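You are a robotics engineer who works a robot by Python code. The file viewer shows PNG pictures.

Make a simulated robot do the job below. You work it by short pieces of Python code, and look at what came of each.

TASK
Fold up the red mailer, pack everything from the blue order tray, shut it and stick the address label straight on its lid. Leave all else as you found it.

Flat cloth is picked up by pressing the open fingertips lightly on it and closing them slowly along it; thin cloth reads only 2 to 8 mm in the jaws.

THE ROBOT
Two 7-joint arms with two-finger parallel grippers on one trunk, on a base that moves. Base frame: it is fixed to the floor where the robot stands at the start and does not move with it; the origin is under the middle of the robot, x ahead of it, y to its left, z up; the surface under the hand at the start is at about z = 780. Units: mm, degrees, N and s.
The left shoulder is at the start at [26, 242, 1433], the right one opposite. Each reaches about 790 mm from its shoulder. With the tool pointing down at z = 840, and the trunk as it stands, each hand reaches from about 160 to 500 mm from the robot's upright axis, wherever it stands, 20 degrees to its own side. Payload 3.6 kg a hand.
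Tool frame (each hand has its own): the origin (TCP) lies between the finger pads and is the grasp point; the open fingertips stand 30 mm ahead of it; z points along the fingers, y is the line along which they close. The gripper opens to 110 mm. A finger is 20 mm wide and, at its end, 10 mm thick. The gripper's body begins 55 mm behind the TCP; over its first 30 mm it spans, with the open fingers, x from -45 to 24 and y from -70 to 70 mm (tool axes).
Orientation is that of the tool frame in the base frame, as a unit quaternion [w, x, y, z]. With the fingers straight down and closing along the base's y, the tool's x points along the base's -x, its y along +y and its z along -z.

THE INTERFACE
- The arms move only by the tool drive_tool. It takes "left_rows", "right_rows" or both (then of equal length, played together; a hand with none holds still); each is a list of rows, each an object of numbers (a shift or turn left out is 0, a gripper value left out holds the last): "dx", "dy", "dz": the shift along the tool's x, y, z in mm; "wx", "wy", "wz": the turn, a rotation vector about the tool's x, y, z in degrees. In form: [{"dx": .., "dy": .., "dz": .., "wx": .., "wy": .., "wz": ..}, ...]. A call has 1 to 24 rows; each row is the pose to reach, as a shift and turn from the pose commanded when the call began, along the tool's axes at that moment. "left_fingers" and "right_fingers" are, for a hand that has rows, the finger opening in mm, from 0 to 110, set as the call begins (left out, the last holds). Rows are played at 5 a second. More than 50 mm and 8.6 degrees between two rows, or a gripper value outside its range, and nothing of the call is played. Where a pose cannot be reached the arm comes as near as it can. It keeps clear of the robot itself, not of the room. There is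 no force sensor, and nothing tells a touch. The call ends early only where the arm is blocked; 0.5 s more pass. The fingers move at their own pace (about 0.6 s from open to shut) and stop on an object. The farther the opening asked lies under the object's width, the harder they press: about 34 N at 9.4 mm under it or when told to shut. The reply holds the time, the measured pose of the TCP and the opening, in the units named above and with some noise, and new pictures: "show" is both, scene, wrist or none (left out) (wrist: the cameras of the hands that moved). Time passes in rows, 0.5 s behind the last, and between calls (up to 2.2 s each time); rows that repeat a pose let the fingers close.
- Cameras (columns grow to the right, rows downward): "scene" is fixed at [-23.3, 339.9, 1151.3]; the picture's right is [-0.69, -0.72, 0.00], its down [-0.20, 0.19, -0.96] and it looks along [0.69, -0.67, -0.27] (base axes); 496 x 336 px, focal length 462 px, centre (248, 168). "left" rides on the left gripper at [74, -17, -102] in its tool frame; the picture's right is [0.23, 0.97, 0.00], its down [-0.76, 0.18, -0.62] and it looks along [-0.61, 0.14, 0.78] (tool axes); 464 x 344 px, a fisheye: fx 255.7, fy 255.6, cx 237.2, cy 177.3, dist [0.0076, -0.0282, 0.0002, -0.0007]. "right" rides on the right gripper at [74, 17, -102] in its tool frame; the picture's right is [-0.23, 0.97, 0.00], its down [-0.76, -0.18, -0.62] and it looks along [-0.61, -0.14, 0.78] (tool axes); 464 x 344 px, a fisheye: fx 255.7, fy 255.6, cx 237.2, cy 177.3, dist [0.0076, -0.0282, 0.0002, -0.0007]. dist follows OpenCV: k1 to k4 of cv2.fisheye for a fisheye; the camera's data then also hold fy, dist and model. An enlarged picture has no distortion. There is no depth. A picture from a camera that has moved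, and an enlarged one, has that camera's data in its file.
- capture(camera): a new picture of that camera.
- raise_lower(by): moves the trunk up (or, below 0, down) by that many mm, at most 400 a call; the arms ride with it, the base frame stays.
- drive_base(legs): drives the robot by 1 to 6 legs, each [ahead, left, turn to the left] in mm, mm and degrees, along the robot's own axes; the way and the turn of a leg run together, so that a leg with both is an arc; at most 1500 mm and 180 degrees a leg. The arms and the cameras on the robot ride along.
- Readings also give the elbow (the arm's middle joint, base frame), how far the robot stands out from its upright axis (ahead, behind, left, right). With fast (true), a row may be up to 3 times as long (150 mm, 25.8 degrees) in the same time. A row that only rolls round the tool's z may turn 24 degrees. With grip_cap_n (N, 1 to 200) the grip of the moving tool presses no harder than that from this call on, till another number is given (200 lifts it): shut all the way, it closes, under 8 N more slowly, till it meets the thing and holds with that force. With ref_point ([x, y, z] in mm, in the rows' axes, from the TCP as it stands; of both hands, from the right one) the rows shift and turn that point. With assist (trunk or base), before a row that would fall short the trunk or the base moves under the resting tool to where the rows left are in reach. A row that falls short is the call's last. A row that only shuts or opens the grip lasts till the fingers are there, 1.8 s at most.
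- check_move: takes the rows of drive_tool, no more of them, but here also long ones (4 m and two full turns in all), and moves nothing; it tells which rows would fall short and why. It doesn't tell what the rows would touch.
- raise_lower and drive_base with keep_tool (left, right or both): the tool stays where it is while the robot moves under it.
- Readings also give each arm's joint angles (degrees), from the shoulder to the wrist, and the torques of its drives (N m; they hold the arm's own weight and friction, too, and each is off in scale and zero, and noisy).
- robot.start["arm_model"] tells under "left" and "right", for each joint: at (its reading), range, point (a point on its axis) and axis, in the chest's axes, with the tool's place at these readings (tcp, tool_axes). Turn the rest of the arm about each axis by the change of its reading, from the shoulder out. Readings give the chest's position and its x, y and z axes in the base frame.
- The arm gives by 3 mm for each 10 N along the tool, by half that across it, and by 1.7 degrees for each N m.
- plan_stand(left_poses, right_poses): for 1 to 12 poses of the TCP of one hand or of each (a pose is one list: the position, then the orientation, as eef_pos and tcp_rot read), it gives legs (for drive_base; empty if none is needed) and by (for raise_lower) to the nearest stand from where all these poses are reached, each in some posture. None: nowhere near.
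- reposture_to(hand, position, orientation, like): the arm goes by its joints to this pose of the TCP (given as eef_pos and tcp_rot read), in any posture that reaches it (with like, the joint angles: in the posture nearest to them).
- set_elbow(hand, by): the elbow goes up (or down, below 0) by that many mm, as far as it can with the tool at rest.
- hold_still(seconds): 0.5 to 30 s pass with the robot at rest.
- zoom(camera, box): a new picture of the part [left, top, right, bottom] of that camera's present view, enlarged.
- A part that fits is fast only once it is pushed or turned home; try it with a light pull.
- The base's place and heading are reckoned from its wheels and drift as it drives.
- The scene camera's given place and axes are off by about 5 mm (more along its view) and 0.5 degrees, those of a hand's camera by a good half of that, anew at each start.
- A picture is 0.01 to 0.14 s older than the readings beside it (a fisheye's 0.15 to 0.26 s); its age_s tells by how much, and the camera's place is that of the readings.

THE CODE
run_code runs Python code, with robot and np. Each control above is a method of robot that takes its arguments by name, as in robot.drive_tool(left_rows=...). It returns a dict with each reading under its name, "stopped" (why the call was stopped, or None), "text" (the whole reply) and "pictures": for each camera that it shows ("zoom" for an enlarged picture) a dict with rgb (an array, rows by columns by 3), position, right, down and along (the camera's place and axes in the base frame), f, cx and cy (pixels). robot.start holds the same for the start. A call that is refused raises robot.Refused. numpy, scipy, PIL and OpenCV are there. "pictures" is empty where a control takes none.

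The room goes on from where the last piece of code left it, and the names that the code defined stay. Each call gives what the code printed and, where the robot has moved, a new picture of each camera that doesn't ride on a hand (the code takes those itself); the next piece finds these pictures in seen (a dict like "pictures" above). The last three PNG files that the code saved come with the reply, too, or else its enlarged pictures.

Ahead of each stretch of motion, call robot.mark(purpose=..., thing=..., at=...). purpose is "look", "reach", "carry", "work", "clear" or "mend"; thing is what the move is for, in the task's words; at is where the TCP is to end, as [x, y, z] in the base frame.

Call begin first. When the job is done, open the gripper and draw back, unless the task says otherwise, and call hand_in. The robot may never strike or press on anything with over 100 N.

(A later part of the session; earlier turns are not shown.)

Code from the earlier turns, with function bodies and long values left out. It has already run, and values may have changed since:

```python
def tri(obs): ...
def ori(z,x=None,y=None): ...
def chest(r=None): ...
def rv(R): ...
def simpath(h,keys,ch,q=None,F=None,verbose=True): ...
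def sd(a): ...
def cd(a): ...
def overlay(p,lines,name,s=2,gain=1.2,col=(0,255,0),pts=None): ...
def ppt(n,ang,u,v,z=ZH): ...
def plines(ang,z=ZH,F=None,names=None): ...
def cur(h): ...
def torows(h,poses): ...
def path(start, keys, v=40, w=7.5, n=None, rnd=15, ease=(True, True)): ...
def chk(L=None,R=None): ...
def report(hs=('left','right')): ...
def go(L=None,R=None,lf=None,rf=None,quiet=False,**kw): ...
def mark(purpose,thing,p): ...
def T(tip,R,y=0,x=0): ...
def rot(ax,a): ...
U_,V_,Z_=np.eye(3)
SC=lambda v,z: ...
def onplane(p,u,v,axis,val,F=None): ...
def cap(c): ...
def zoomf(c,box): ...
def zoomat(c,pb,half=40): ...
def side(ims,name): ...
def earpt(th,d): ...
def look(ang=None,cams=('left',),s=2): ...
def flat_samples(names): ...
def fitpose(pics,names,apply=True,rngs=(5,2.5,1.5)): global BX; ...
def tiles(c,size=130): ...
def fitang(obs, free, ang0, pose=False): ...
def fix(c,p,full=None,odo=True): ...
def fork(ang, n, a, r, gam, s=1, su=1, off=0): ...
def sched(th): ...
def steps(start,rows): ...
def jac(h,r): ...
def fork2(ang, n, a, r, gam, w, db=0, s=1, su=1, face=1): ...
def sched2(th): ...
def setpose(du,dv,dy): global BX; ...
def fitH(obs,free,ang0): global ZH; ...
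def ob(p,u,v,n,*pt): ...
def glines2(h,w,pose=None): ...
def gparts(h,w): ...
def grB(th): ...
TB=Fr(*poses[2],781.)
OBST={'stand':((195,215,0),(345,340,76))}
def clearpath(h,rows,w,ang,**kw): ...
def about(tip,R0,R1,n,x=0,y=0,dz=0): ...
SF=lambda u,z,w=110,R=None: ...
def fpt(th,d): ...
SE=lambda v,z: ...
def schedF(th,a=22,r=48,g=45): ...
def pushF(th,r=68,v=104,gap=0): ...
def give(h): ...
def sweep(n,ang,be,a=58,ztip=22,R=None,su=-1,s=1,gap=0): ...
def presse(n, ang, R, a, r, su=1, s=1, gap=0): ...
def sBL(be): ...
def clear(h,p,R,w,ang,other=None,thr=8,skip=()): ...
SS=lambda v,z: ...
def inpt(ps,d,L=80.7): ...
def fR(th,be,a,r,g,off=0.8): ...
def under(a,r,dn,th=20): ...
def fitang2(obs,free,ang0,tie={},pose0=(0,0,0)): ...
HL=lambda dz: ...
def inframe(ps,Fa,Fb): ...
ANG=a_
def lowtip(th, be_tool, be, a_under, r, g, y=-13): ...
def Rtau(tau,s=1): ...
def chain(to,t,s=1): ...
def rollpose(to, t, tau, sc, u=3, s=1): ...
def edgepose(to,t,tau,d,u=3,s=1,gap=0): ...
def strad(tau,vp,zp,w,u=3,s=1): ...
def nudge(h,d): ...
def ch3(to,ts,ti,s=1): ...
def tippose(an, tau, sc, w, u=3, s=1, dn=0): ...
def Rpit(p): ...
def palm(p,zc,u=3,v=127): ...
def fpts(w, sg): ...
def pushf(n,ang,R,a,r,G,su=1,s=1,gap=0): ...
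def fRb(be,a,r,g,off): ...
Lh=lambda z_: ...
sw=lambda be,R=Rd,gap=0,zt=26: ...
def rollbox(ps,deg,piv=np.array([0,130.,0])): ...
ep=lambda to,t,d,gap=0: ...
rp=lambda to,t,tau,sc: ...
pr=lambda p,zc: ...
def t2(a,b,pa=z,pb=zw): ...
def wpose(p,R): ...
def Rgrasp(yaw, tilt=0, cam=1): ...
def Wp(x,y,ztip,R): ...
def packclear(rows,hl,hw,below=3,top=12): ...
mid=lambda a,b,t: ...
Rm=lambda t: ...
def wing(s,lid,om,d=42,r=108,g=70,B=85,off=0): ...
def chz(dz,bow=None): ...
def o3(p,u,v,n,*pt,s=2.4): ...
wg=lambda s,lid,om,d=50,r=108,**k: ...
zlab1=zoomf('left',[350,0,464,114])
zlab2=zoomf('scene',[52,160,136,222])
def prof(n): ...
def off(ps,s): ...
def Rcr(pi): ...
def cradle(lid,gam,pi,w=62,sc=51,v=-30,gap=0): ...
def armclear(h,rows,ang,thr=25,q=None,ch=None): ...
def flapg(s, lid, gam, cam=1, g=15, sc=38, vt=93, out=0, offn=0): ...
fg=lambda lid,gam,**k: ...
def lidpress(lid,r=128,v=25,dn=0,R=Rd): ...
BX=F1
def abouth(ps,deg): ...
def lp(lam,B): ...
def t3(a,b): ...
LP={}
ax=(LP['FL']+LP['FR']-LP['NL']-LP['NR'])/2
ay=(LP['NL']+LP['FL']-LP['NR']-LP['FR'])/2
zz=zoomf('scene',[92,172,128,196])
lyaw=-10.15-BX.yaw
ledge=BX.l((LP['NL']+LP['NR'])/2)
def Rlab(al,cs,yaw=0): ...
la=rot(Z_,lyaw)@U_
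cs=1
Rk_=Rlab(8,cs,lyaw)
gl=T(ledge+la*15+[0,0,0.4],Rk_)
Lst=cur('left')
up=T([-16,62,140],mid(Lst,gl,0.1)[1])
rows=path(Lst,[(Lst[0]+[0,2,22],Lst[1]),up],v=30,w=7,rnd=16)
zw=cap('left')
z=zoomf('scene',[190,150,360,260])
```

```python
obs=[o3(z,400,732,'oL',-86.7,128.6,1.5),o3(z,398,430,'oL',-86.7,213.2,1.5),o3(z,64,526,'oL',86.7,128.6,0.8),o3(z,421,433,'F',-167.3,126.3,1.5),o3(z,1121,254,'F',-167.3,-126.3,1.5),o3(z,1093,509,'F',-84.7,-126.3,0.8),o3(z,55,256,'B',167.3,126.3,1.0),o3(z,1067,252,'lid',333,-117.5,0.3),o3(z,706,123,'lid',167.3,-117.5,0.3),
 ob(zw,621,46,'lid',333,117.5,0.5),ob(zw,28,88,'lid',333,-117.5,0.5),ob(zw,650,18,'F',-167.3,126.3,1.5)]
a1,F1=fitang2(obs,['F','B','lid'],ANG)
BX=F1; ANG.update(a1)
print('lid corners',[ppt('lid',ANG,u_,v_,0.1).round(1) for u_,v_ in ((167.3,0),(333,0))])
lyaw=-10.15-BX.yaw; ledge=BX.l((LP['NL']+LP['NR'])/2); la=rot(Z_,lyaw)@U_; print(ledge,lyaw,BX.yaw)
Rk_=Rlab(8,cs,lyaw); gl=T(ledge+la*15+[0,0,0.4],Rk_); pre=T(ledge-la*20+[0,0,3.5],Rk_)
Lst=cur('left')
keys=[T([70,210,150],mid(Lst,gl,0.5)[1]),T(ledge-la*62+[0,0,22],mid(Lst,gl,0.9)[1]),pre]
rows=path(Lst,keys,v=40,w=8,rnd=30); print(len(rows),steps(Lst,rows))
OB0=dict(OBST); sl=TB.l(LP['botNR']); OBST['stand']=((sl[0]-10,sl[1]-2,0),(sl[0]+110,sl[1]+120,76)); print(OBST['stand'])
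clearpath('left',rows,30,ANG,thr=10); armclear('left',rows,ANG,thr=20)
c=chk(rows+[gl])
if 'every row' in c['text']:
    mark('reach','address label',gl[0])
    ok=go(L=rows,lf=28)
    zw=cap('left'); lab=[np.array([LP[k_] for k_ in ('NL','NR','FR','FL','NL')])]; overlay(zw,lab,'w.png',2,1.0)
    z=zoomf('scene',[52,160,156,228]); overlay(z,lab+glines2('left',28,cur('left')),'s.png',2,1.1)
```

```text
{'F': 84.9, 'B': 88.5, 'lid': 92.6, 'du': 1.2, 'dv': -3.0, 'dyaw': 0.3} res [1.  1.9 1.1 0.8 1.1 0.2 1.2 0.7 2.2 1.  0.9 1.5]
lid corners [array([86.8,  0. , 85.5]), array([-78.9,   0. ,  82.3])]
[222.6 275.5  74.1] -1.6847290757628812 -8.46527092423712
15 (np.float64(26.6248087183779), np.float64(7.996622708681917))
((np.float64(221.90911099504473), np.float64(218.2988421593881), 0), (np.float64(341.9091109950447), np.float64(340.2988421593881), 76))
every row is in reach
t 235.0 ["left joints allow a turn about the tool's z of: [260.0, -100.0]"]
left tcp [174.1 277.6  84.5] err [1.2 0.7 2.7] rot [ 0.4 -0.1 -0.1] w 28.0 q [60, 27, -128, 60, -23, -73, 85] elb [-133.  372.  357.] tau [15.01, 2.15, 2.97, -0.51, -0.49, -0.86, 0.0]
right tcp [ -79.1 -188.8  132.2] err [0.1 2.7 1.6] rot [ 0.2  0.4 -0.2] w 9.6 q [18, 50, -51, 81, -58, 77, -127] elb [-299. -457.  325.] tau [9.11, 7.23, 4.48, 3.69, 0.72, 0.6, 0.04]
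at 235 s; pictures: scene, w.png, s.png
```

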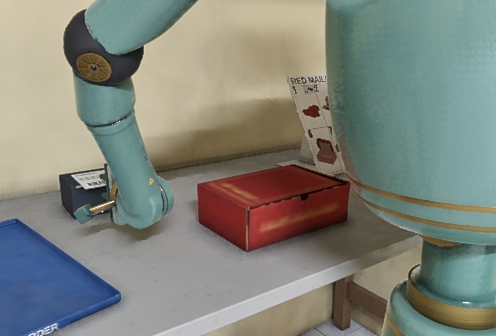

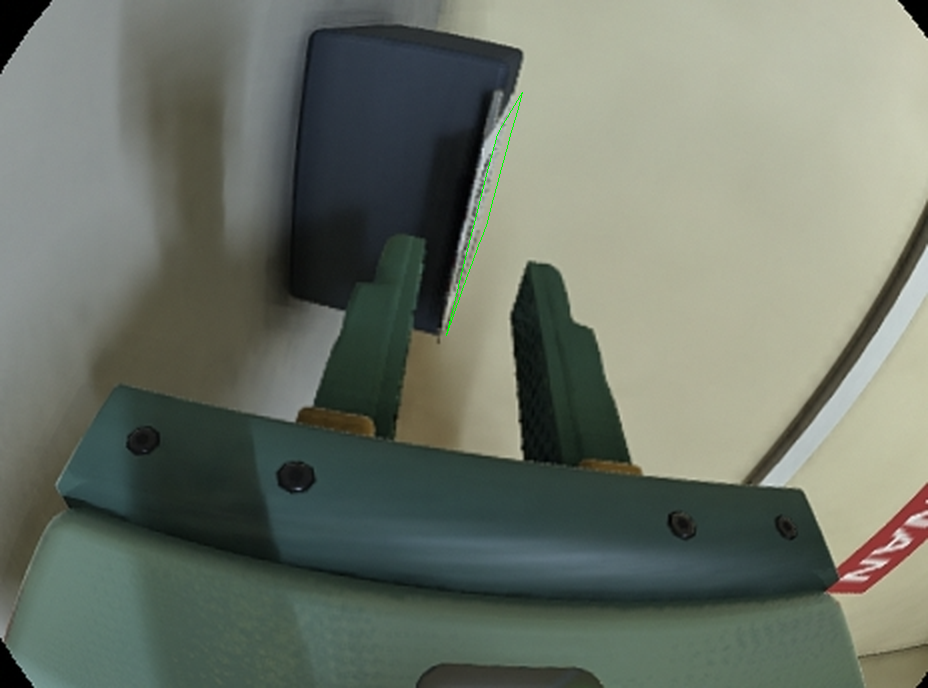

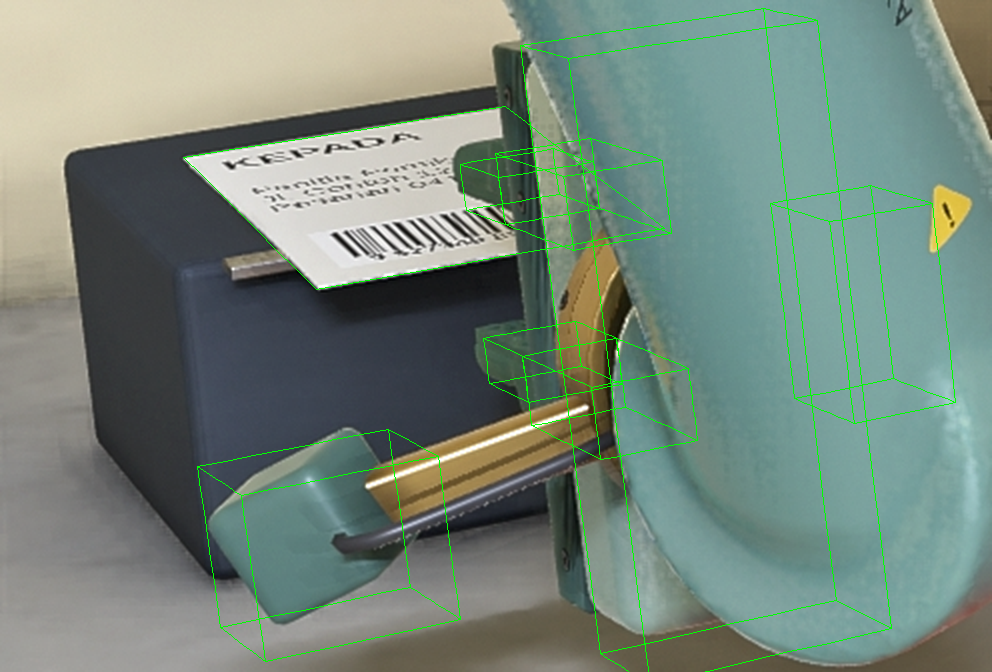

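```python
nudge('left',[1.3,0.6,2.6])
rows=path(cur('left'),[gl],v=18)
ok=go(L=rows,quiet=True)
if ok: ok=go(L=[gl],lf=0,grip_cap_n=25)
zw=cap('left'); overlay(zw,lab,'w.png',2,1.0)
z=zoomf('scene',[52,160,156,228]); overlay(z,lab,'s.png',2,1.1)
```

```text
t 237.7 ["left joints allow a turn about the tool's z of: [270.0, -100.0]"]
left tcp [208.2 277.2  79.9] err [0.3 1.2 1.2] rot [ 0.4 -0.8  0.1] w 0.2 q [57, 22, -125, 45, -28, -64, 88] elb [-132.  341.  344.] tau [11.36, 1.42, 1.63, -0.54, -0.11, 0.4, -0.12]
right tcp [ -79.4 -189.1  132.2] err [-0.2  2.4  1.6] rot [0.4 0.3 0. ] w 9.6 q [18, 50, -51, 81, -58, 77, -128] elb [-299. -457.  325.] tau [8.79, 7.34, 4.65, 4.0, 0.72, 0.58, 0.05]
at 238 s; pictures: scene, w.png, s.png
```

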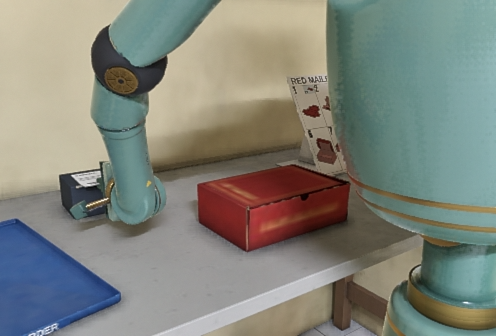

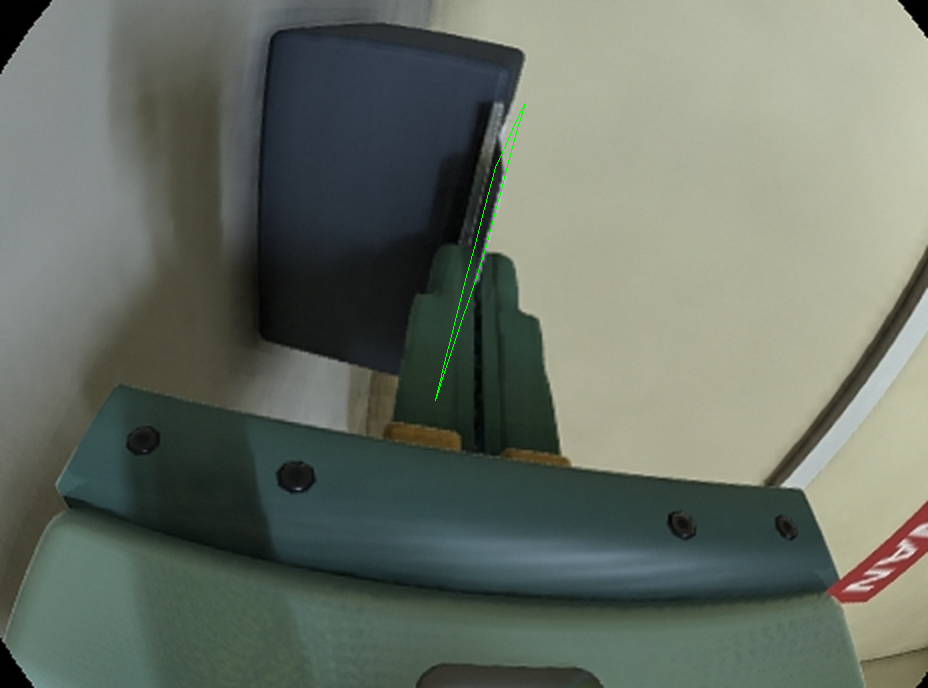

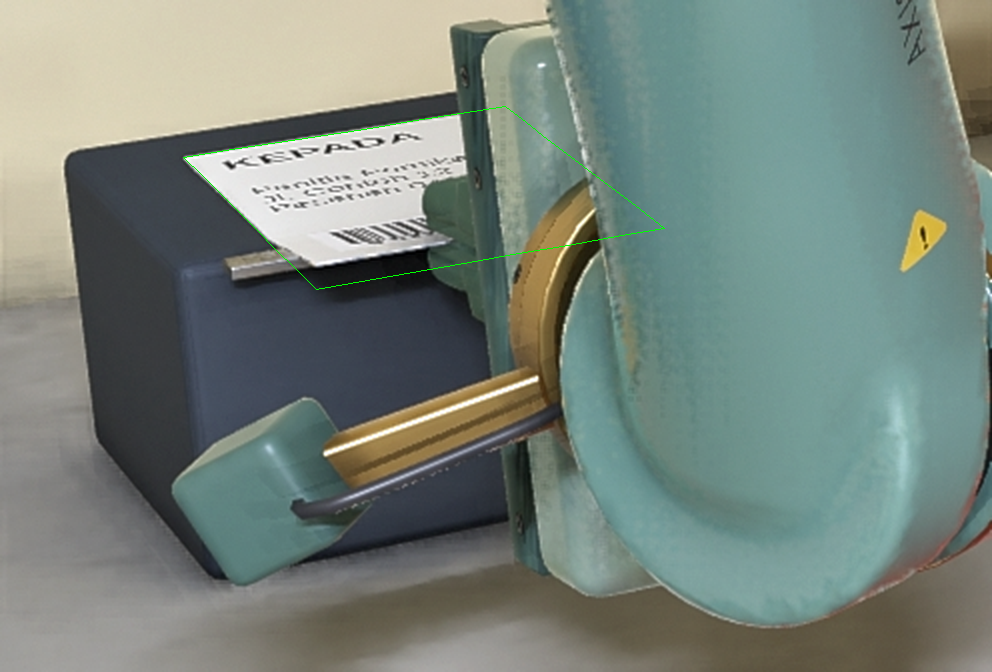

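```python
def labp(du,dz,al): return T(ledge+la*(15+du)+[0,0,0.4+dz],Rlab(al,cs,lyaw))
rows=path(cur('left'),[labp(1,10,11),labp(12,42,18)],v=14,w=4,rnd=10); print(len(rows))
mark('work','address label',labp(26,90,22)[0])
ok=go(L=rows)
zw=cap('left'); overlay(zw,lab,'w.png',2,1.0)
z=zoomf('scene',[52,145,166,222]); overlay(z,lab,'s.png',2,1.1)
```

```text
6
t 239.3 ["left joints allow a turn about the tool's z of: [250.0, -320.0]"]
left tcp [220.  275.6 123.5] err [-1.1  0.  -2.3] rot [ 0.4 -0.2 -0.1] w 0.2 q [70, 31, -124, 66, -17, -54, 67] elb [-115.  387.  406.] tau [16.05, 0.8, 4.5, -0.88, -0.58, -0.85, 0.02]
right tcp [ -78.9 -188.9  132.1] err [0.3 2.6 1.5] rot [ 0.3  0.3 -0.2] w 9.6 q [18, 50, -51, 81, -58, 77, -128] elb [-299. -457.  325.] tau [8.51, 7.51, 4.65, 4.02, 0.79, 0.5, 0.1]
at 239 s; pictures: scene, w.png, s.png
```

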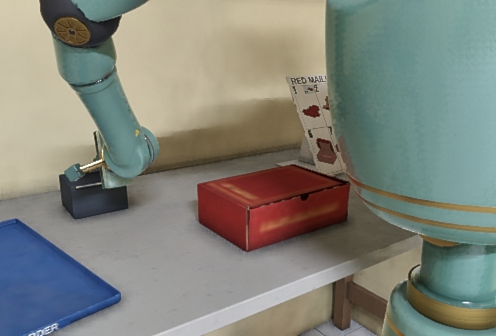

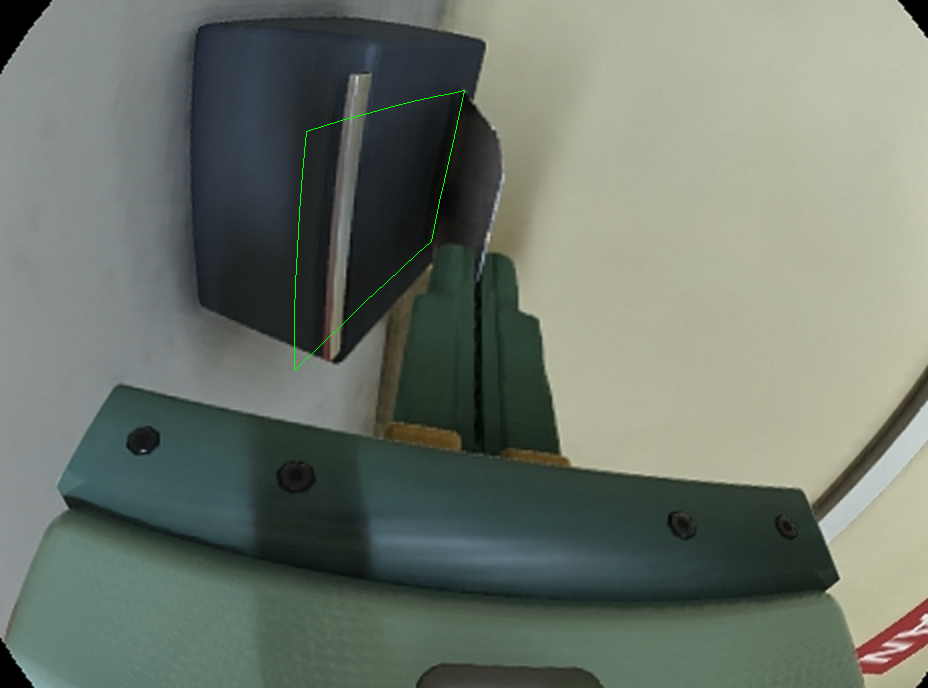

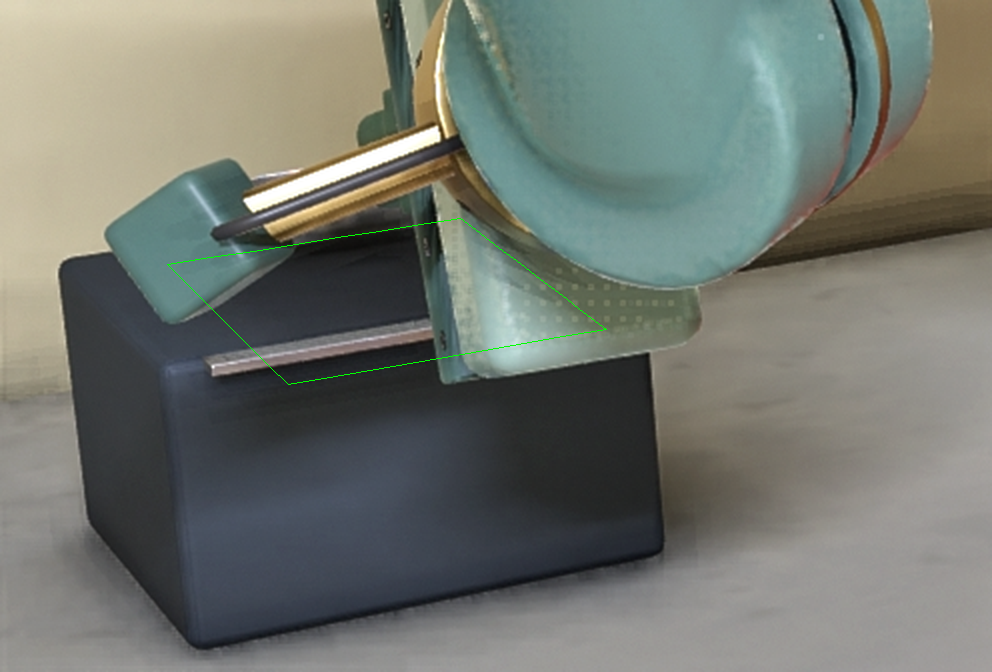

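```python
Lst=cur('left')
hov=T([-36,0,168],Rlab(20,cs))
keys=[labp(16,82,20),T([170,235,178],Rlab(20,cs,-1)),T([20,70,178],Rlab(20,cs)),hov]
rows=path(Lst,keys,v=36,w=5,rnd=40); print(len(rows))
clearpath('left',rows,0,ANG,other=('right',*cur('right'),10),thr=12); armclear('left',rows,ANG,thr=20)
c=chk(rows)
if 'every row' in c['text']:
    mark('carry','address label',T([-37,0,97],Rlab(20,cs))[0])
    ok=go(L=rows)
    zw=cap('left'); zr=cap('right')
    side([overlay(zw,plines(ANG,names=['lid']),None,2,1.1),overlay(zr,plines(ANG,names=['lid']),None,2,1.1)],'w.png')
    z=zoomf('scene',[190,100,360,240]); overlay(z,plines(ANG,names=['lid']),'s.png',2.4,1.1)
```

```text
15
left hand would fall short: row 14, 15 (row 14: the arm would meet the robot's body; short by 3.0 mm and 0.0 degrees; the last pose is in reach with the trunk moved by 50.0 mm; with assist the robot looks for a place from which the rows are in reach)
at 239 s; pictures: scene
```

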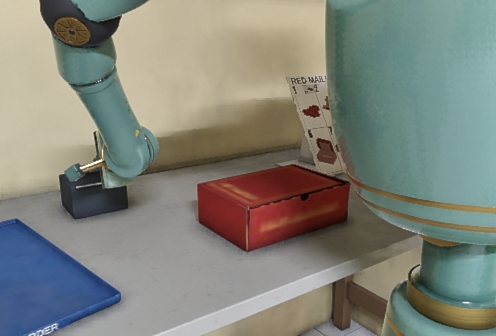

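```python
hov=T([-20,0,158],Rlab(20,cs))
keys=[labp(16,82,20),T([170,235,176],Rlab(20,cs,-1)),T([25,70,170],Rlab(20,cs)),hov]
rows=path(Lst,keys,v=36,w=5,rnd=40); print(len(rows))
for al in (12,20,28):
    print(al,robot.check_move(left_rows=torows('left',[keys[1],hov,T([-34,0,125],Rlab(al,cs)),T([-38,0,95],Rlab(al,cs)),T([-58,0,97],Rlab(al,cs))]))['text'][:200])
c=chk(rows)
if 'every row' in c['text']:
    mark('carry','address label',T([-37,0,97],Rlab(20,cs))[0])
    ok=go(L=rows)
    zw=cap('left'); zr=cap('right')
    side([overlay(zw,plines(ANG,names=['lid']),None,2,1.1),overlay(zr,plines(ANG,names=['lid']),None,2,1.1)],'w.png')
    z=zoomf('scene',[190,100,360,240]); overlay(z,plines(ANG,names=['lid']),'s.png',2.4,1.1)
```

```text
14
12 every row is in reach
20 every row is in reach
28 every row is in reach
every row is in reach
t 242.5 ["left joints allow a turn about the tool's z of: [280.0, -170.0]"]
left tcp [-50.1  -0.6 167.2] err [-1.9 -0.6 -1.1] rot [ 0.3 -0.2 -0. ] w 0.2 q [42, 11, -105, 105, 12, -127, 55] elb [-175.  278.  286.] tau [9.37, -2.8, 3.68, 4.91, -1.08, -0.63, -0.02]
right tcp [ -79.  -189.2  132.2] err [0.3 2.3 1.6] rot [ 0.3  0.3 -0.2] w 9.6 q [18, 50, -51, 81, -58, 77, -127] elb [-300. -460.  323.] tau [8.5, 7.24, 4.81, 3.98, 0.77, 0.6, 0.03]
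at 243 s; pictures: scene, w.png, s.png
```

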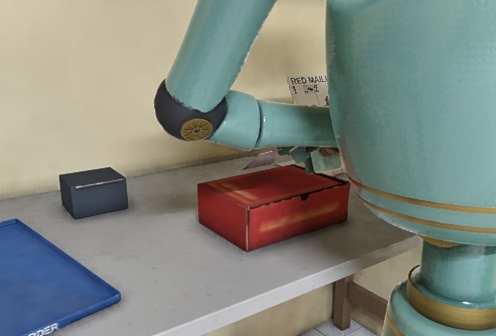

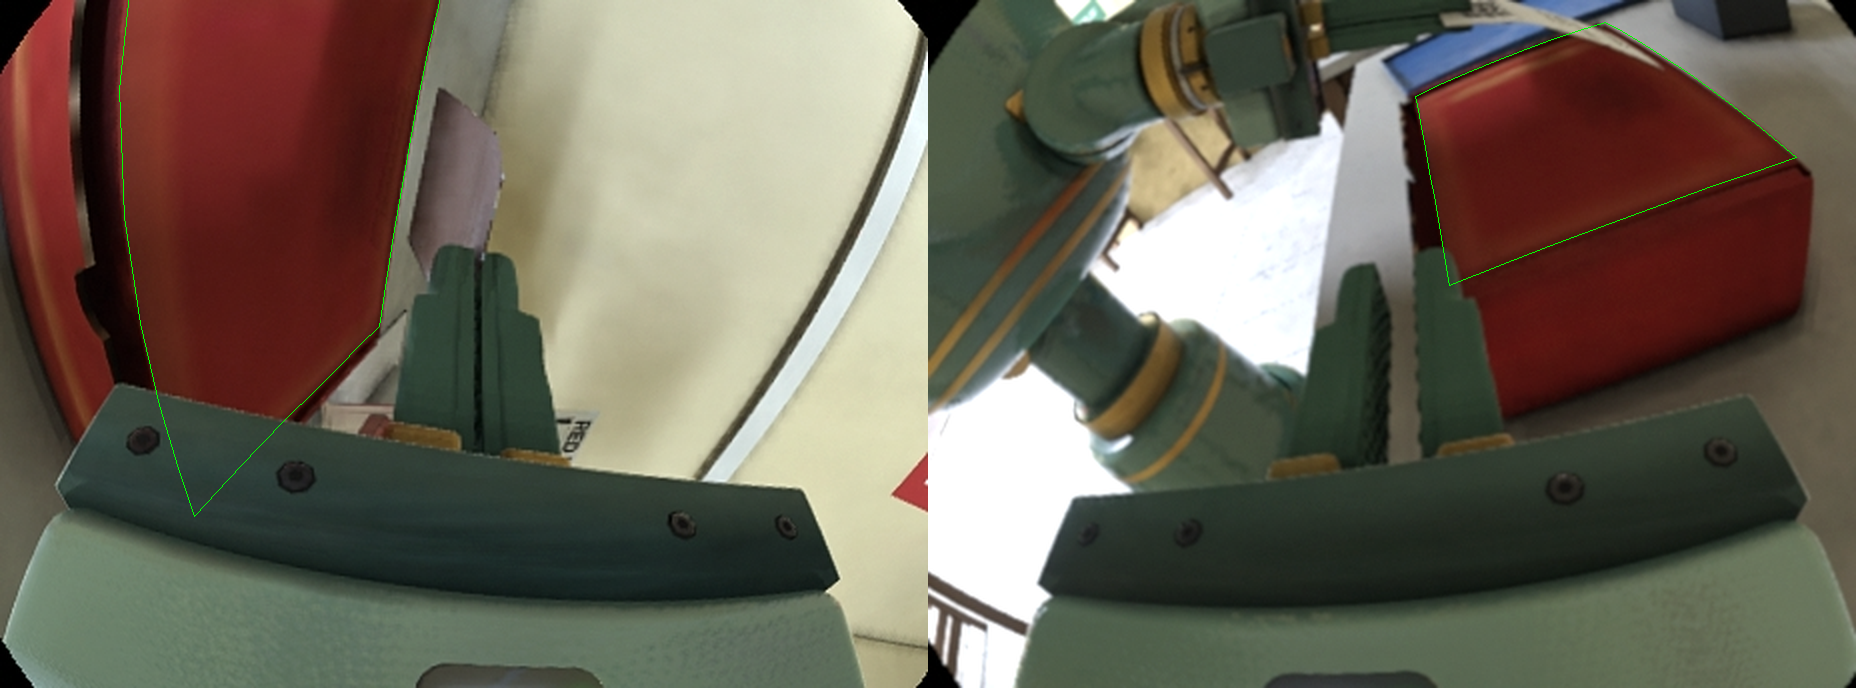

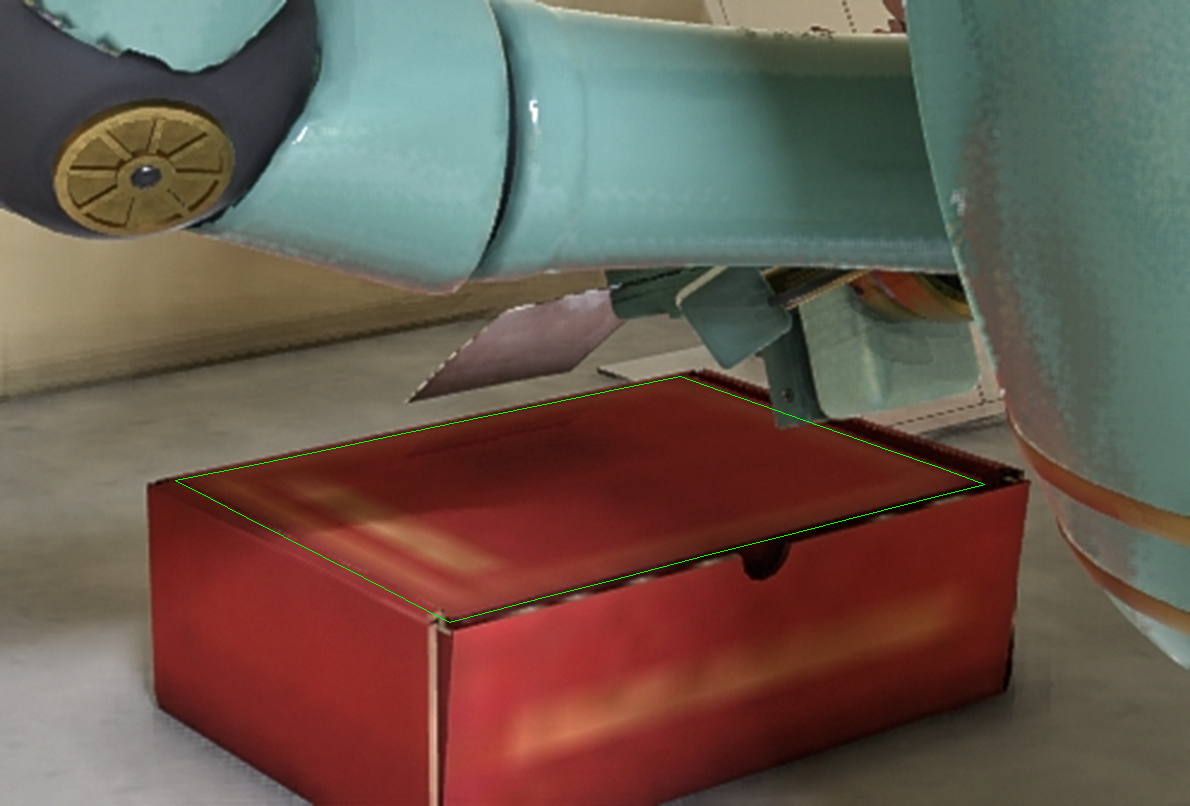

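```python
FLp,e1=tri([(z,407/2.4,403/2.4),(zw,439/2,88/2)]); FRp,e2=tri([(z,573/2.4,369/2.4),(zw,409/2,238/2),(zr,737/2,70/2)])
print(BX.l(FLp).round(1),np.round(e1,1),BX.l(FRp).round(1),np.round(e2,1))
NRp=onplane(zr,(1445-928)/2,26/2,1,-38); print('near right',NRp.round(1), 'tip',(cur('left')[0]+cur('left')[1]@[0,0,30]).round(1))
zl=zoomf('left',[180,30,290,150]); overlay(zl,[],'w.png',2,1.2)
z2=zoomf('scene',[236,142,292,180]); overlay(z2,[],'s.png',2,1.3)
```

```text
[ 58.7  37.  105.3] [0.3 0.3] [ 60.8 -40.  103.9] [1.7 1.5 1.5]
near right [-36.9 -38.  160.2] tip [-20.  -0. 158.]
at 243 s; pictures: w.png, s.png
```

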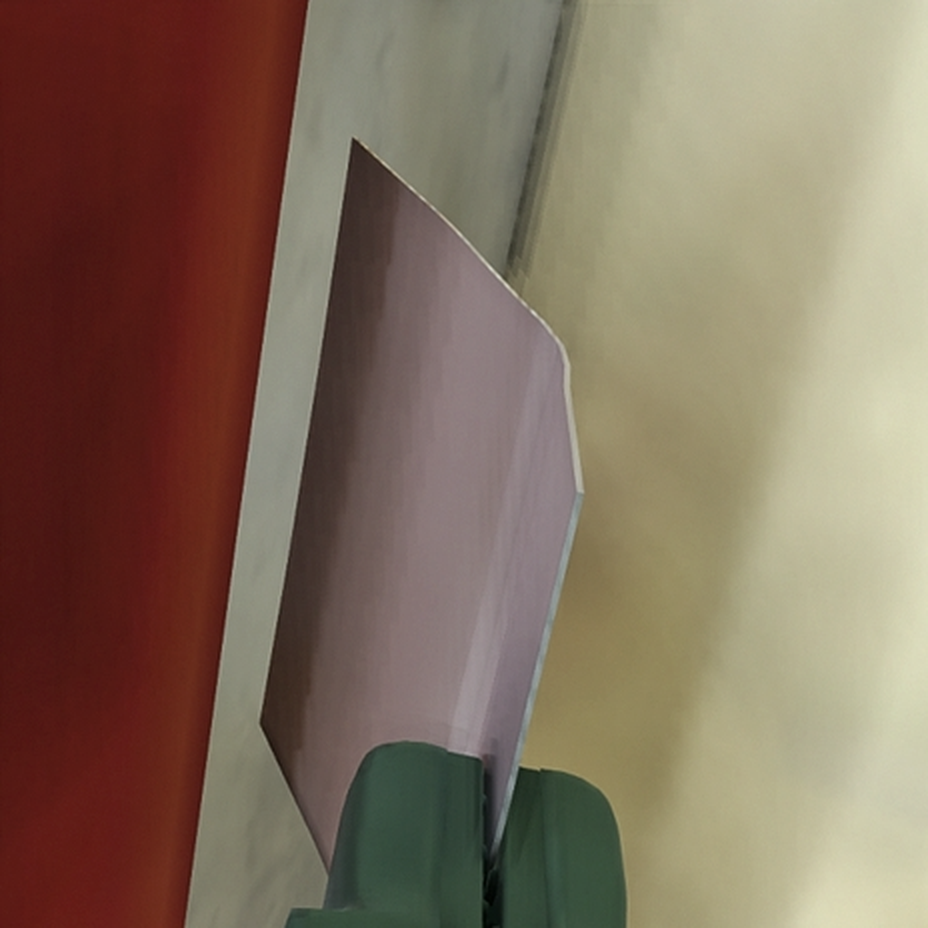

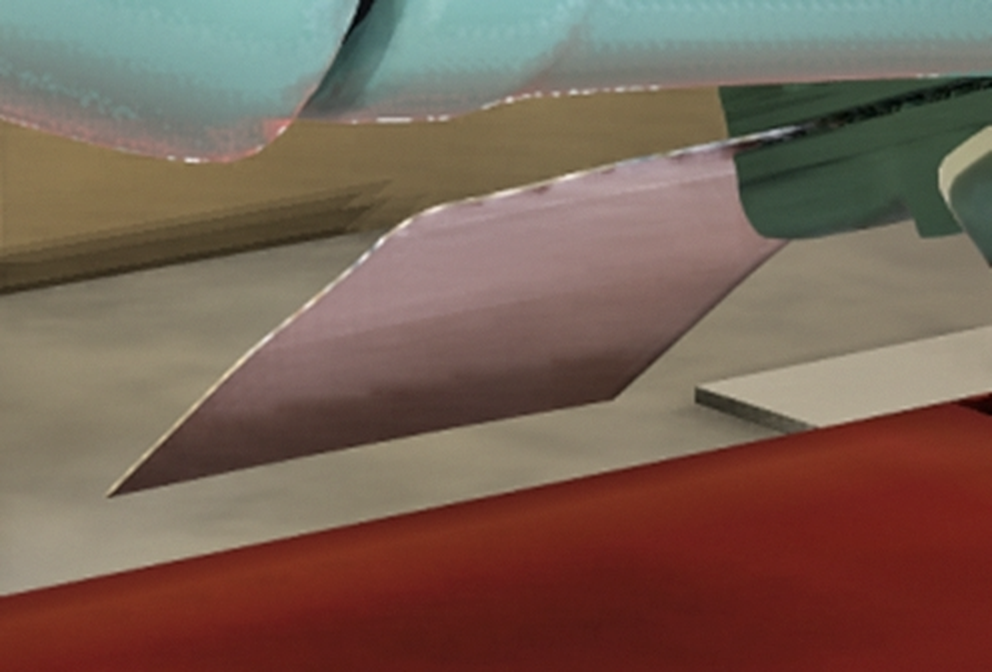

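```python
pts=[(582,491),(574,420),(567,360),(548,322),(505,278),(475,249),(440,214),(400,178),(353,138)]
Pp=np.array([onplane(zl,a/2,b/2,1,37.3) for a,b in pts]); S=np.r_[0,np.cumsum(np.linalg.norm(np.diff(Pp,axis=0),axis=1))]
for i in range(len(Pp)-1): d=Pp[i+1]-Pp[i]; print(Pp[i].round(1),round(S[i],1),round(np.degrees(np.arctan2(d[2],d[0])),1))
print(Pp[-1].round(1),S[-1])
X1,e=tri([(zl,353/2,138/2),(z2,108/2,496/2)]); X2,e_=tri([(zl,260/2,722/2),(z2,614/2,400/2)]); print(BX.l(X1).round(1),BX.l(X2).round(1),e,e_)
lidz=lambda u: 85.5+(u-86.8)*(85.5-82.3)/165.7
def Rpr(tau): return ori([0,sd(tau),-cd(tau)],x=[0,cd(tau),sd(tau)])
def dab(u,dz,v=0,tau=40): return T([u,v,lidz(u)+dz],Rpr(tau),x=-9.3)
Rst=cur('right')
for tau in (30,40,50):
    print(tau,np.degrees(np.linalg.norm(rv(Rst[1].T@Rpr(tau)))).round(),clear('right',*dab(32,0.5,tau=tau),18,ANG,other=('left',*T([-36.5,0,99],Rlab(14,cs)),0),thr=12,skip=('f+','f-')))
    _=simpath('right',[('a',*T([-20,-110,135],mid(Rst,dab(32,0,tau=tau),0.5)[1])),('d1',*dab(32,0,tau=tau)),('d2',*dab(-25,0,tau=tau))],chest())
```

```text
[-34.3  37.3 163.2] 0.0 -19.6
[-18.8  37.3 157.6] 16.5 -19.7
[ -2.7  37.3 151.9] 33.5 -26.6
[  7.6  37.3 146.7] 45.1 -36.6
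[ 18.5  37.3 138.6] 58.6 -37.9
[ 26.3  37.3 132.6] 68.4 -37.1
[ 36.7  37.3 124.7] 81.6 -39.4
[ 48.1  37.3 115.4] 96.3 -40.7
[ 61.8  37.3 103.5] 114.41720256841394
[ 58.3  38.  105.3] [ 58.3 -37.8 104.9] [0.33963673117358445, 0.33963673117368137] [0.11502019240443172, 0.1150201924043825]
30 51.0 {}
a            err   0.0 [ 38.  48. -63.  94. -85.  59. -89.] elbow [-233. -451.  352.] wrist [ -10. -290.  261.]
d1           err   0.0 [  60.   23.  -88.   82. -117.   58.  -53.] elbow [-122. -331.  367.] wrist [  32. -102.  280.]
d2           err   0.0 [  61.   28.  -95.   95. -124.   53.  -37.] elbow [-129. -355.  372.] wrist [ -25. -102.  279.]
40 42.0 {}
a            err   0.0 [ 34.  47. -60.  90. -79.  61. -96.] elbow [-241. -447.  342.] wrist [ -11. -300.  245.]
d1           err   0.0 [  53.   26.  -80.   80. -108.   53.  -65.] elbow [-145. -347.  345.] wrist [  32. -134.  259.]
d2           err   0.0 [  52.   32.  -85.   94. -116.   48.  -50.] elbow [-161. -375.  346.] wrist [ -25. -134.  258.]
50 33.0 {}
a            err   0.0 [  31.   46.  -56.   87.  -75.   64. -104.] elbow [-248. -442.  331.] wrist [ -12. -309.  228.]
d1           err   0.0 [ 46.  27. -72.  77. -96.  52. -81.] elbow [-168. -352.  323.] wrist [  32. -163.  233.]
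d2           err   0.0 [  43.   33.  -76.   91. -102.   45.  -69.] elbow [-191. -382.  321.] wrist [ -25. -163.  232.]
at 243 s; pictures: none, as the robot has not moved
```

```python
nudge('left',[-2,-0.2,-0.6]); nudge('right',[0.2,2,1.3])
Lst=cur('left'); Rst=cur('right')
def lay(be,al): return T([60.4-75.5*cd(be)-23*cd(al),0,85+75.5*sd(be)+23*sd(al)],Rlab(al,cs))
Lk=[T([-19.8,0,138],Rlab(20,cs)),lay(28,21),lay(19,22.5),lay(10,24),lay(1,25)]
Lr=path(Lst,Lk,v=10,w=3,rnd=6); print(len(Lr),[ (l_[0]+l_[1]@[0,0,30]).round(1).tolist() for l_ in Lr])
Rk=[T([-30,-115,138],mid(Rst,dab(23,0),0.55)[1]),dab(21,32,v=-18),dab(23,12)]
Rr=path(Rst,Rk,v=30,w=7,rnd=24,n=len(Lr)+1,ease=(True,False)); Rr+=[dab(23,3),dab(23,-2),dab(23,-3.5),dab(23,-3.5)]
print(len(Rr),steps(Rst,Rr))
for i,r_ in enumerate(Rr):
    c=clear('right',*r_,28,ANG,other=('left',*Lr[min(i,len(Lr)-1)],0),thr=8)
    if c: print(i,c)
print(clear('left',*Lr[-1],0,ANG,thr=8))
c=chk(Lr,Rr)
if 'every row' in c['text']:
    mark('carry','address label',Lr[-1][0])
    ok=go(L=Lr,R=Rr,rf=28,grip_cap_n=200)
    tl=[BX.w(np.array([(u_,v_,lidz(u_)) for u_,v_ in ((-52.7,38),(60.7,38),(60.7,-38),(-52.7,-38),(-52.7,38))]))]
    zw=cap('left'); zr=cap('right')
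    side([overlay(zw,plines(ANG,names=['lid'])+tl,None,2,1.1),overlay(zr,plines(ANG,names=['lid'])+tl,None,2,1.1)],'w.png')
    z=zoomf('scene',[190,120,360,240]); overlay(z,tl,'s.png',2.4,1.1)
```

```text
9 [[-21.7, -0.2, 154.3], [-21.0, -0.1, 148.2], [-20.4, -0.0, 139.4], [-25.1, 0.0, 131.7], [-29.9, 0.0, 123.8], [-33.1, 0.0, 114.9], [-35.0, 0.0, 105.7], [-35.7, 0.0, 99.2], [-35.9, -0.0, 96.0]]
14 (np.float64(26.85661515508788), np.float64(6.266543530323019))
10 {('f+', 'lid'): 3.1, ('f-', 'lid'): 3.7}
11 {('f+', 'lid'): -0.7, ('f-', 'lid'): -0.1}
12 {('f+', 'lid'): -1.8, ('f-', 'lid'): -1.3}
13 {('f+', 'lid'): -1.8, ('f-', 'lid'): -1.3}
{('f-', 'lid'): 3.9}
every row is in reach
t 245.4 ["left joints allow a turn about the tool's z of: [270.0, -170.0]", "right joints allow a turn about the tool's z of: [270.0, -110.0]"]
left tcp [-63.1   0.5 105.6] err [-0.   0.5 -3.1] rot [ 0.2 -0.3 -0.1] w 0.2 q [41, 9, -110, 96, 12, -120, 59] elb [-180.  269.  278.] tau [7.82, -3.21, 3.49, 4.69, -0.81, -1.02, -0.11]
right tcp [ 24.4 -13.9 112.9] err [ 1.4 -1.7  3.2] rot [ 0.4 -0.3  0.1] w 27.6 q [50, 27, -76, 83, -112, 55, -64] elb [-153. -353.  337.] tau [10.7, 2.21, 3.39, 2.54, -0.26, -0.01, 0.19]
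at 245 s; pictures: scene, w.png, s.png
```

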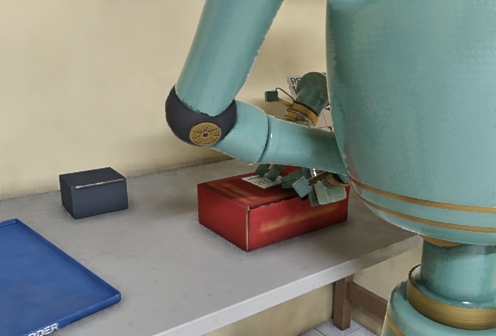

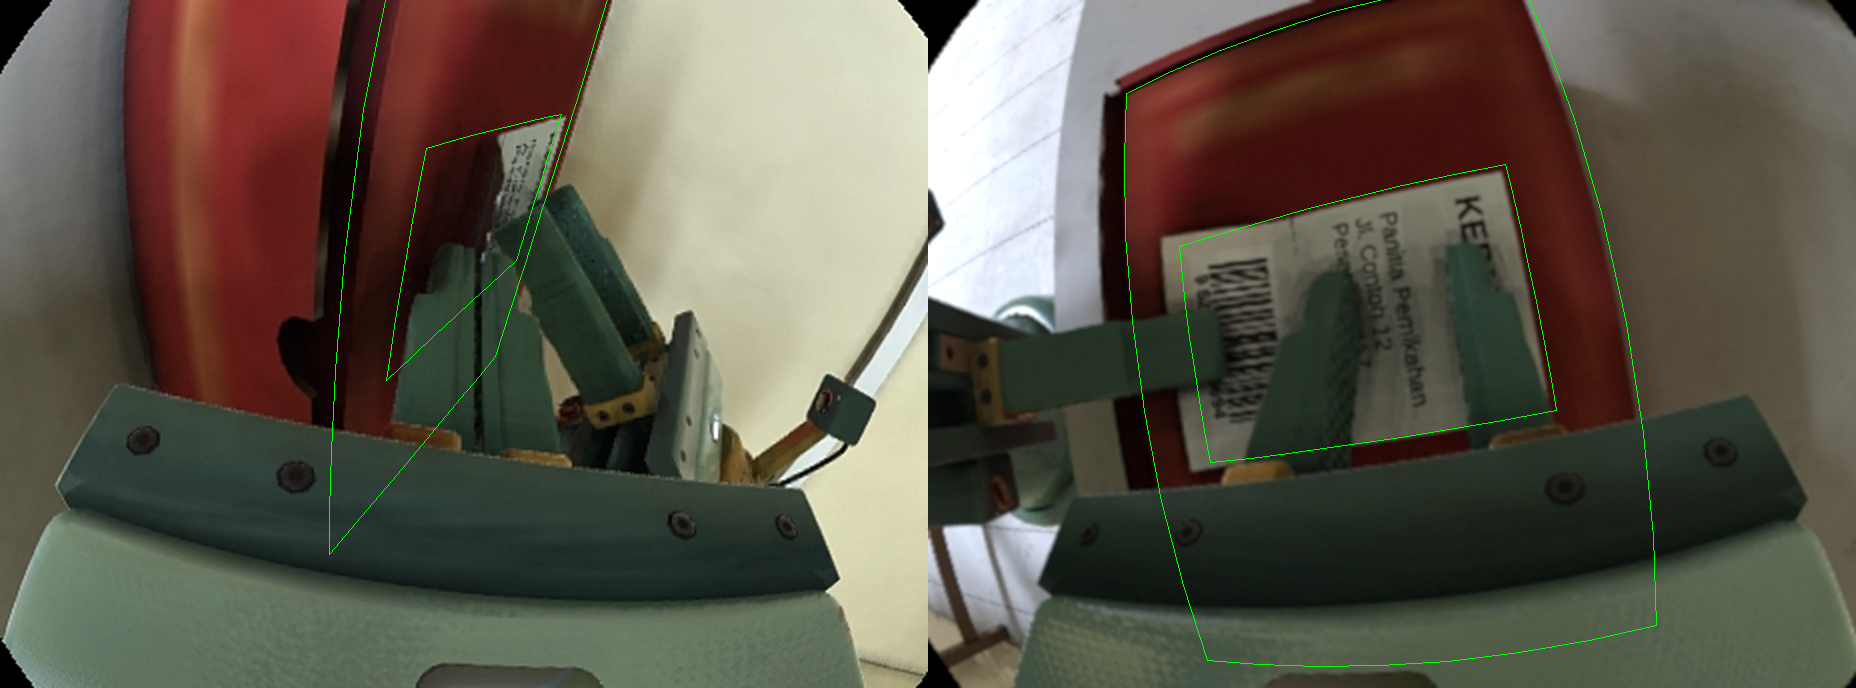

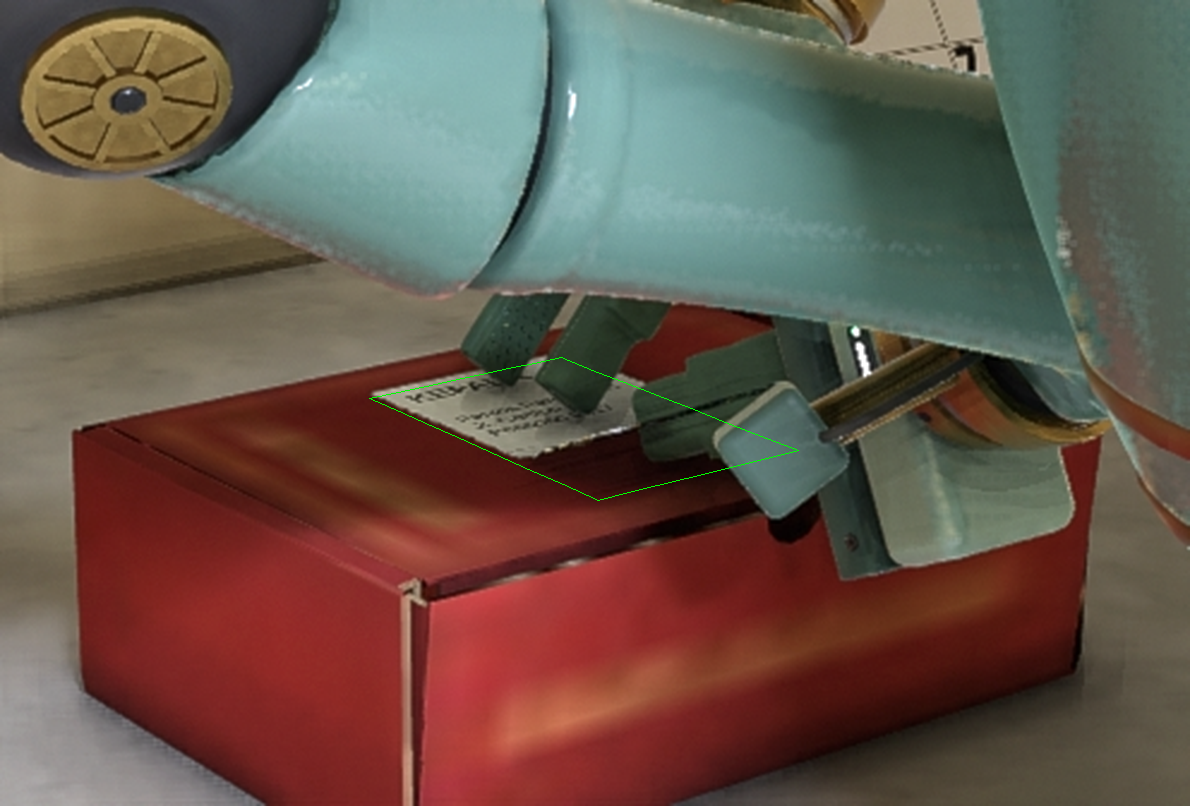

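```python
Lst=cur('left'); zt=Lst[1][:,2]
Lk=[(Lst[0]+[0,0,2.5],Lst[1]),(Lst[0]-zt*23+[0,0,2],Lst[1]),(Lst[0]-zt*25+[2,70,12],rot(Z_,-8)@Lst[1]),T([-40,230,150],rot(Z_,-14)@Rlab(35,cs))]
Lr=[Lk[0]]+path(Lk[0],Lk[1:2],v=14,ease=(True,False))+path(Lk[1],Lk[2:],v=40,rnd=24); print(len(Lr),steps(Lst,Lr))
clearpath('left',Lr,9,ANG,thr=4)
c=chk(Lr)
if 'every row' in c['text']:
    mark('clear','address label',Lr[-1][0])
    ok=go(L=Lr,R=[dab(23,-5)],lf=9)
    zr=cap('right'); overlay(zr,plines(ANG,names=['lid'])+tl,'r.png',2,1.1)
    z=zoomf('scene',[215,145,330,215]); overlay(z,tl,'s.png',2.4,1.1)
```

```text
12 (np.float64(39.63068923320196), np.float64(3.677204343200864))
0 [-63.  -0. 111.] {('f-', 'lid'): 3.2}
1 [-67.  -0. 113.] {('f-', 'lid'): 3.9}
every row is in reach
t 248.3 ["left joints allow a turn about the tool's z of: [220.0, -270.0]", "right joints allow a turn about the tool's z of: [270.0, -110.0]"]
left tcp [-64.  235.3 166.4] err [-0.2 -0.6 -0.8] rot [0.3 0.  0.1] w 10.0 q [63, 63, -124, 132, -9, -75, 39] elb [-229.  512.  434.] tau [7.55, 2.65, 3.12, 3.98, -0.83, -0.54, 0.05]
right tcp [ 23.1 -12.4 113. ] err [ 0.1 -0.3  4.8] rot [ 0.5 -0.3 -0. ] w 27.5 q [50, 27, -76, 83, -112, 55, -64] elb [-157. -349.  336.] tau [11.11, 2.14, 3.13, 2.39, -0.33, 0.03, 0.2]
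at 248 s; pictures: scene, r.png, s.png
```

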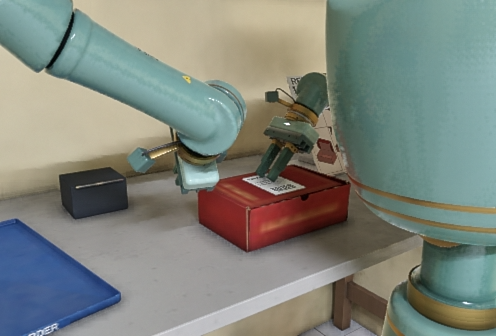

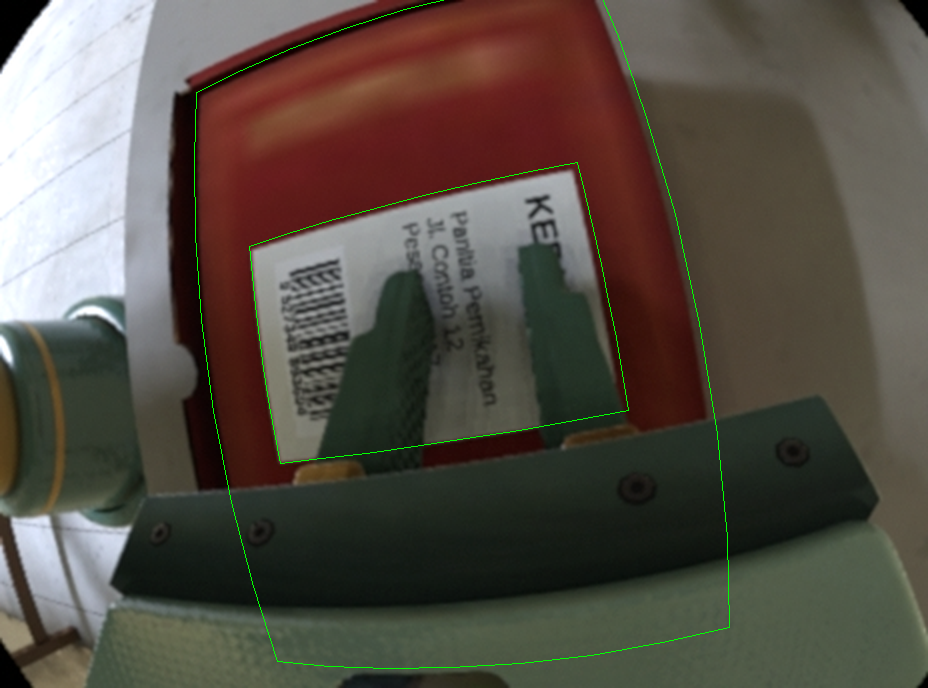

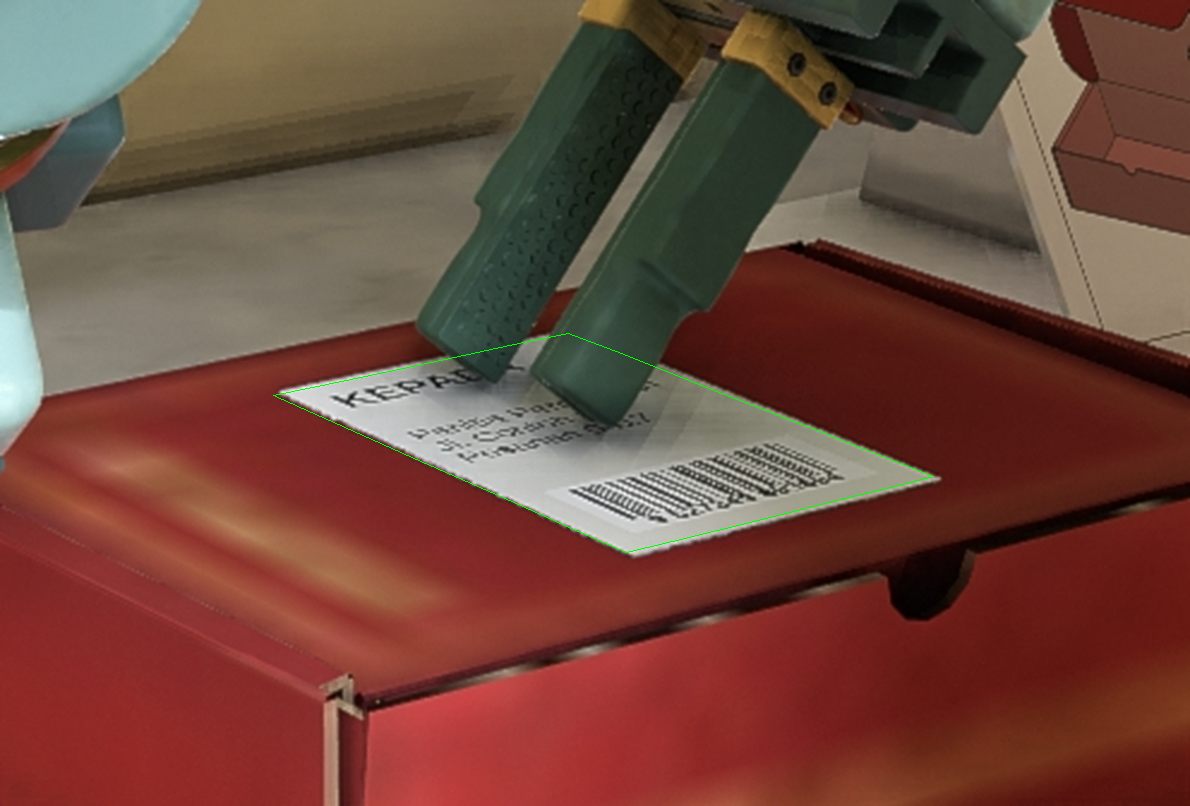

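```python
def dab2(u,dz,th): return T([u,0,lidz(u)+dz],rot(V_,th)@Rpr(40),x=-9.3)
rows=[dab2(23,1,0),dab2(20,8,0),dab2(4,11,0.7),dab2(-12,8,1.5),dab2(-15,2,1.5),dab2(-15,-3.5,1.5),dab2(-15,-4.2,1.5),dab2(-15,-4.2,1.5),dab2(-15,-4.2,1.5),dab2(-15,-4.4,-1.1),dab2(-15,-4.2,-3.6),dab2(-15,-4.2,-3.6),dab2(-15,-4.2,-3.6)]
print(steps(cur('right'),rows))
mark('work','address label',rows[-1][0])
ok=go(R=rows)
if ok:
    st=cur('right'); e_=T([-25,-165,175],Rpr(38))
    rows=path(st,[dab2(-15,22,-2),e_],v=40,rnd=24)
    clearpath('right',rows[2:],28,ANG,thr=10)
    mark('clear','address label',e_[0])
    ok=go(R=rows,quiet=True); report(('right',))
zr=cap('right'); overlay(zr,plines(ANG,names=['lid'])+tl,'r.png',2,1.1)
z=zoomf('scene',[190,150,360,260]); overlay(z,[],'s.png',2.4,1.15)
```

```text
(np.float64(15.944518291019456), np.float64(2.600000000000001))
t 251.0 ["right joints allow a turn about the tool's z of: [260.0, -140.0]"]
left tcp [-63.6 235.5 166.2] err [ 0.2 -0.4 -1. ] rot [0.3 0.  0.1] w 10.0 q [63, 62, -124, 132, -9, -76, 39] elb [-229.  512.  434.] tau [7.55, 3.2, 3.22, 4.04, -0.79, -0.46, -0.03]
right tcp [-16.4 -13.2 111.8] err [ 0.4 -1.   3.6] rot [ 0.8  0.1 -0.2] w 27.5 q [46, 31, -78, 94, -122, 50, -54] elb [-177. -374.  327.] tau [11.28, 2.5, 3.62, 3.01, -0.1, -0.01, -0.06]
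right tcp [ -22.  -182.4  199. ] err [3.  1.  0.4] rot [ 0.5 -0.2 -0.3] w 27.6 q [51, 60, -71, 109, -101, 62, -72] elb [-231. -488.  414.] tau [11.4, 4.78, 6.6, 2.95, 0.45, -0.26, 0.04]
at 254 s; pictures: scene, r.png, s.png
```

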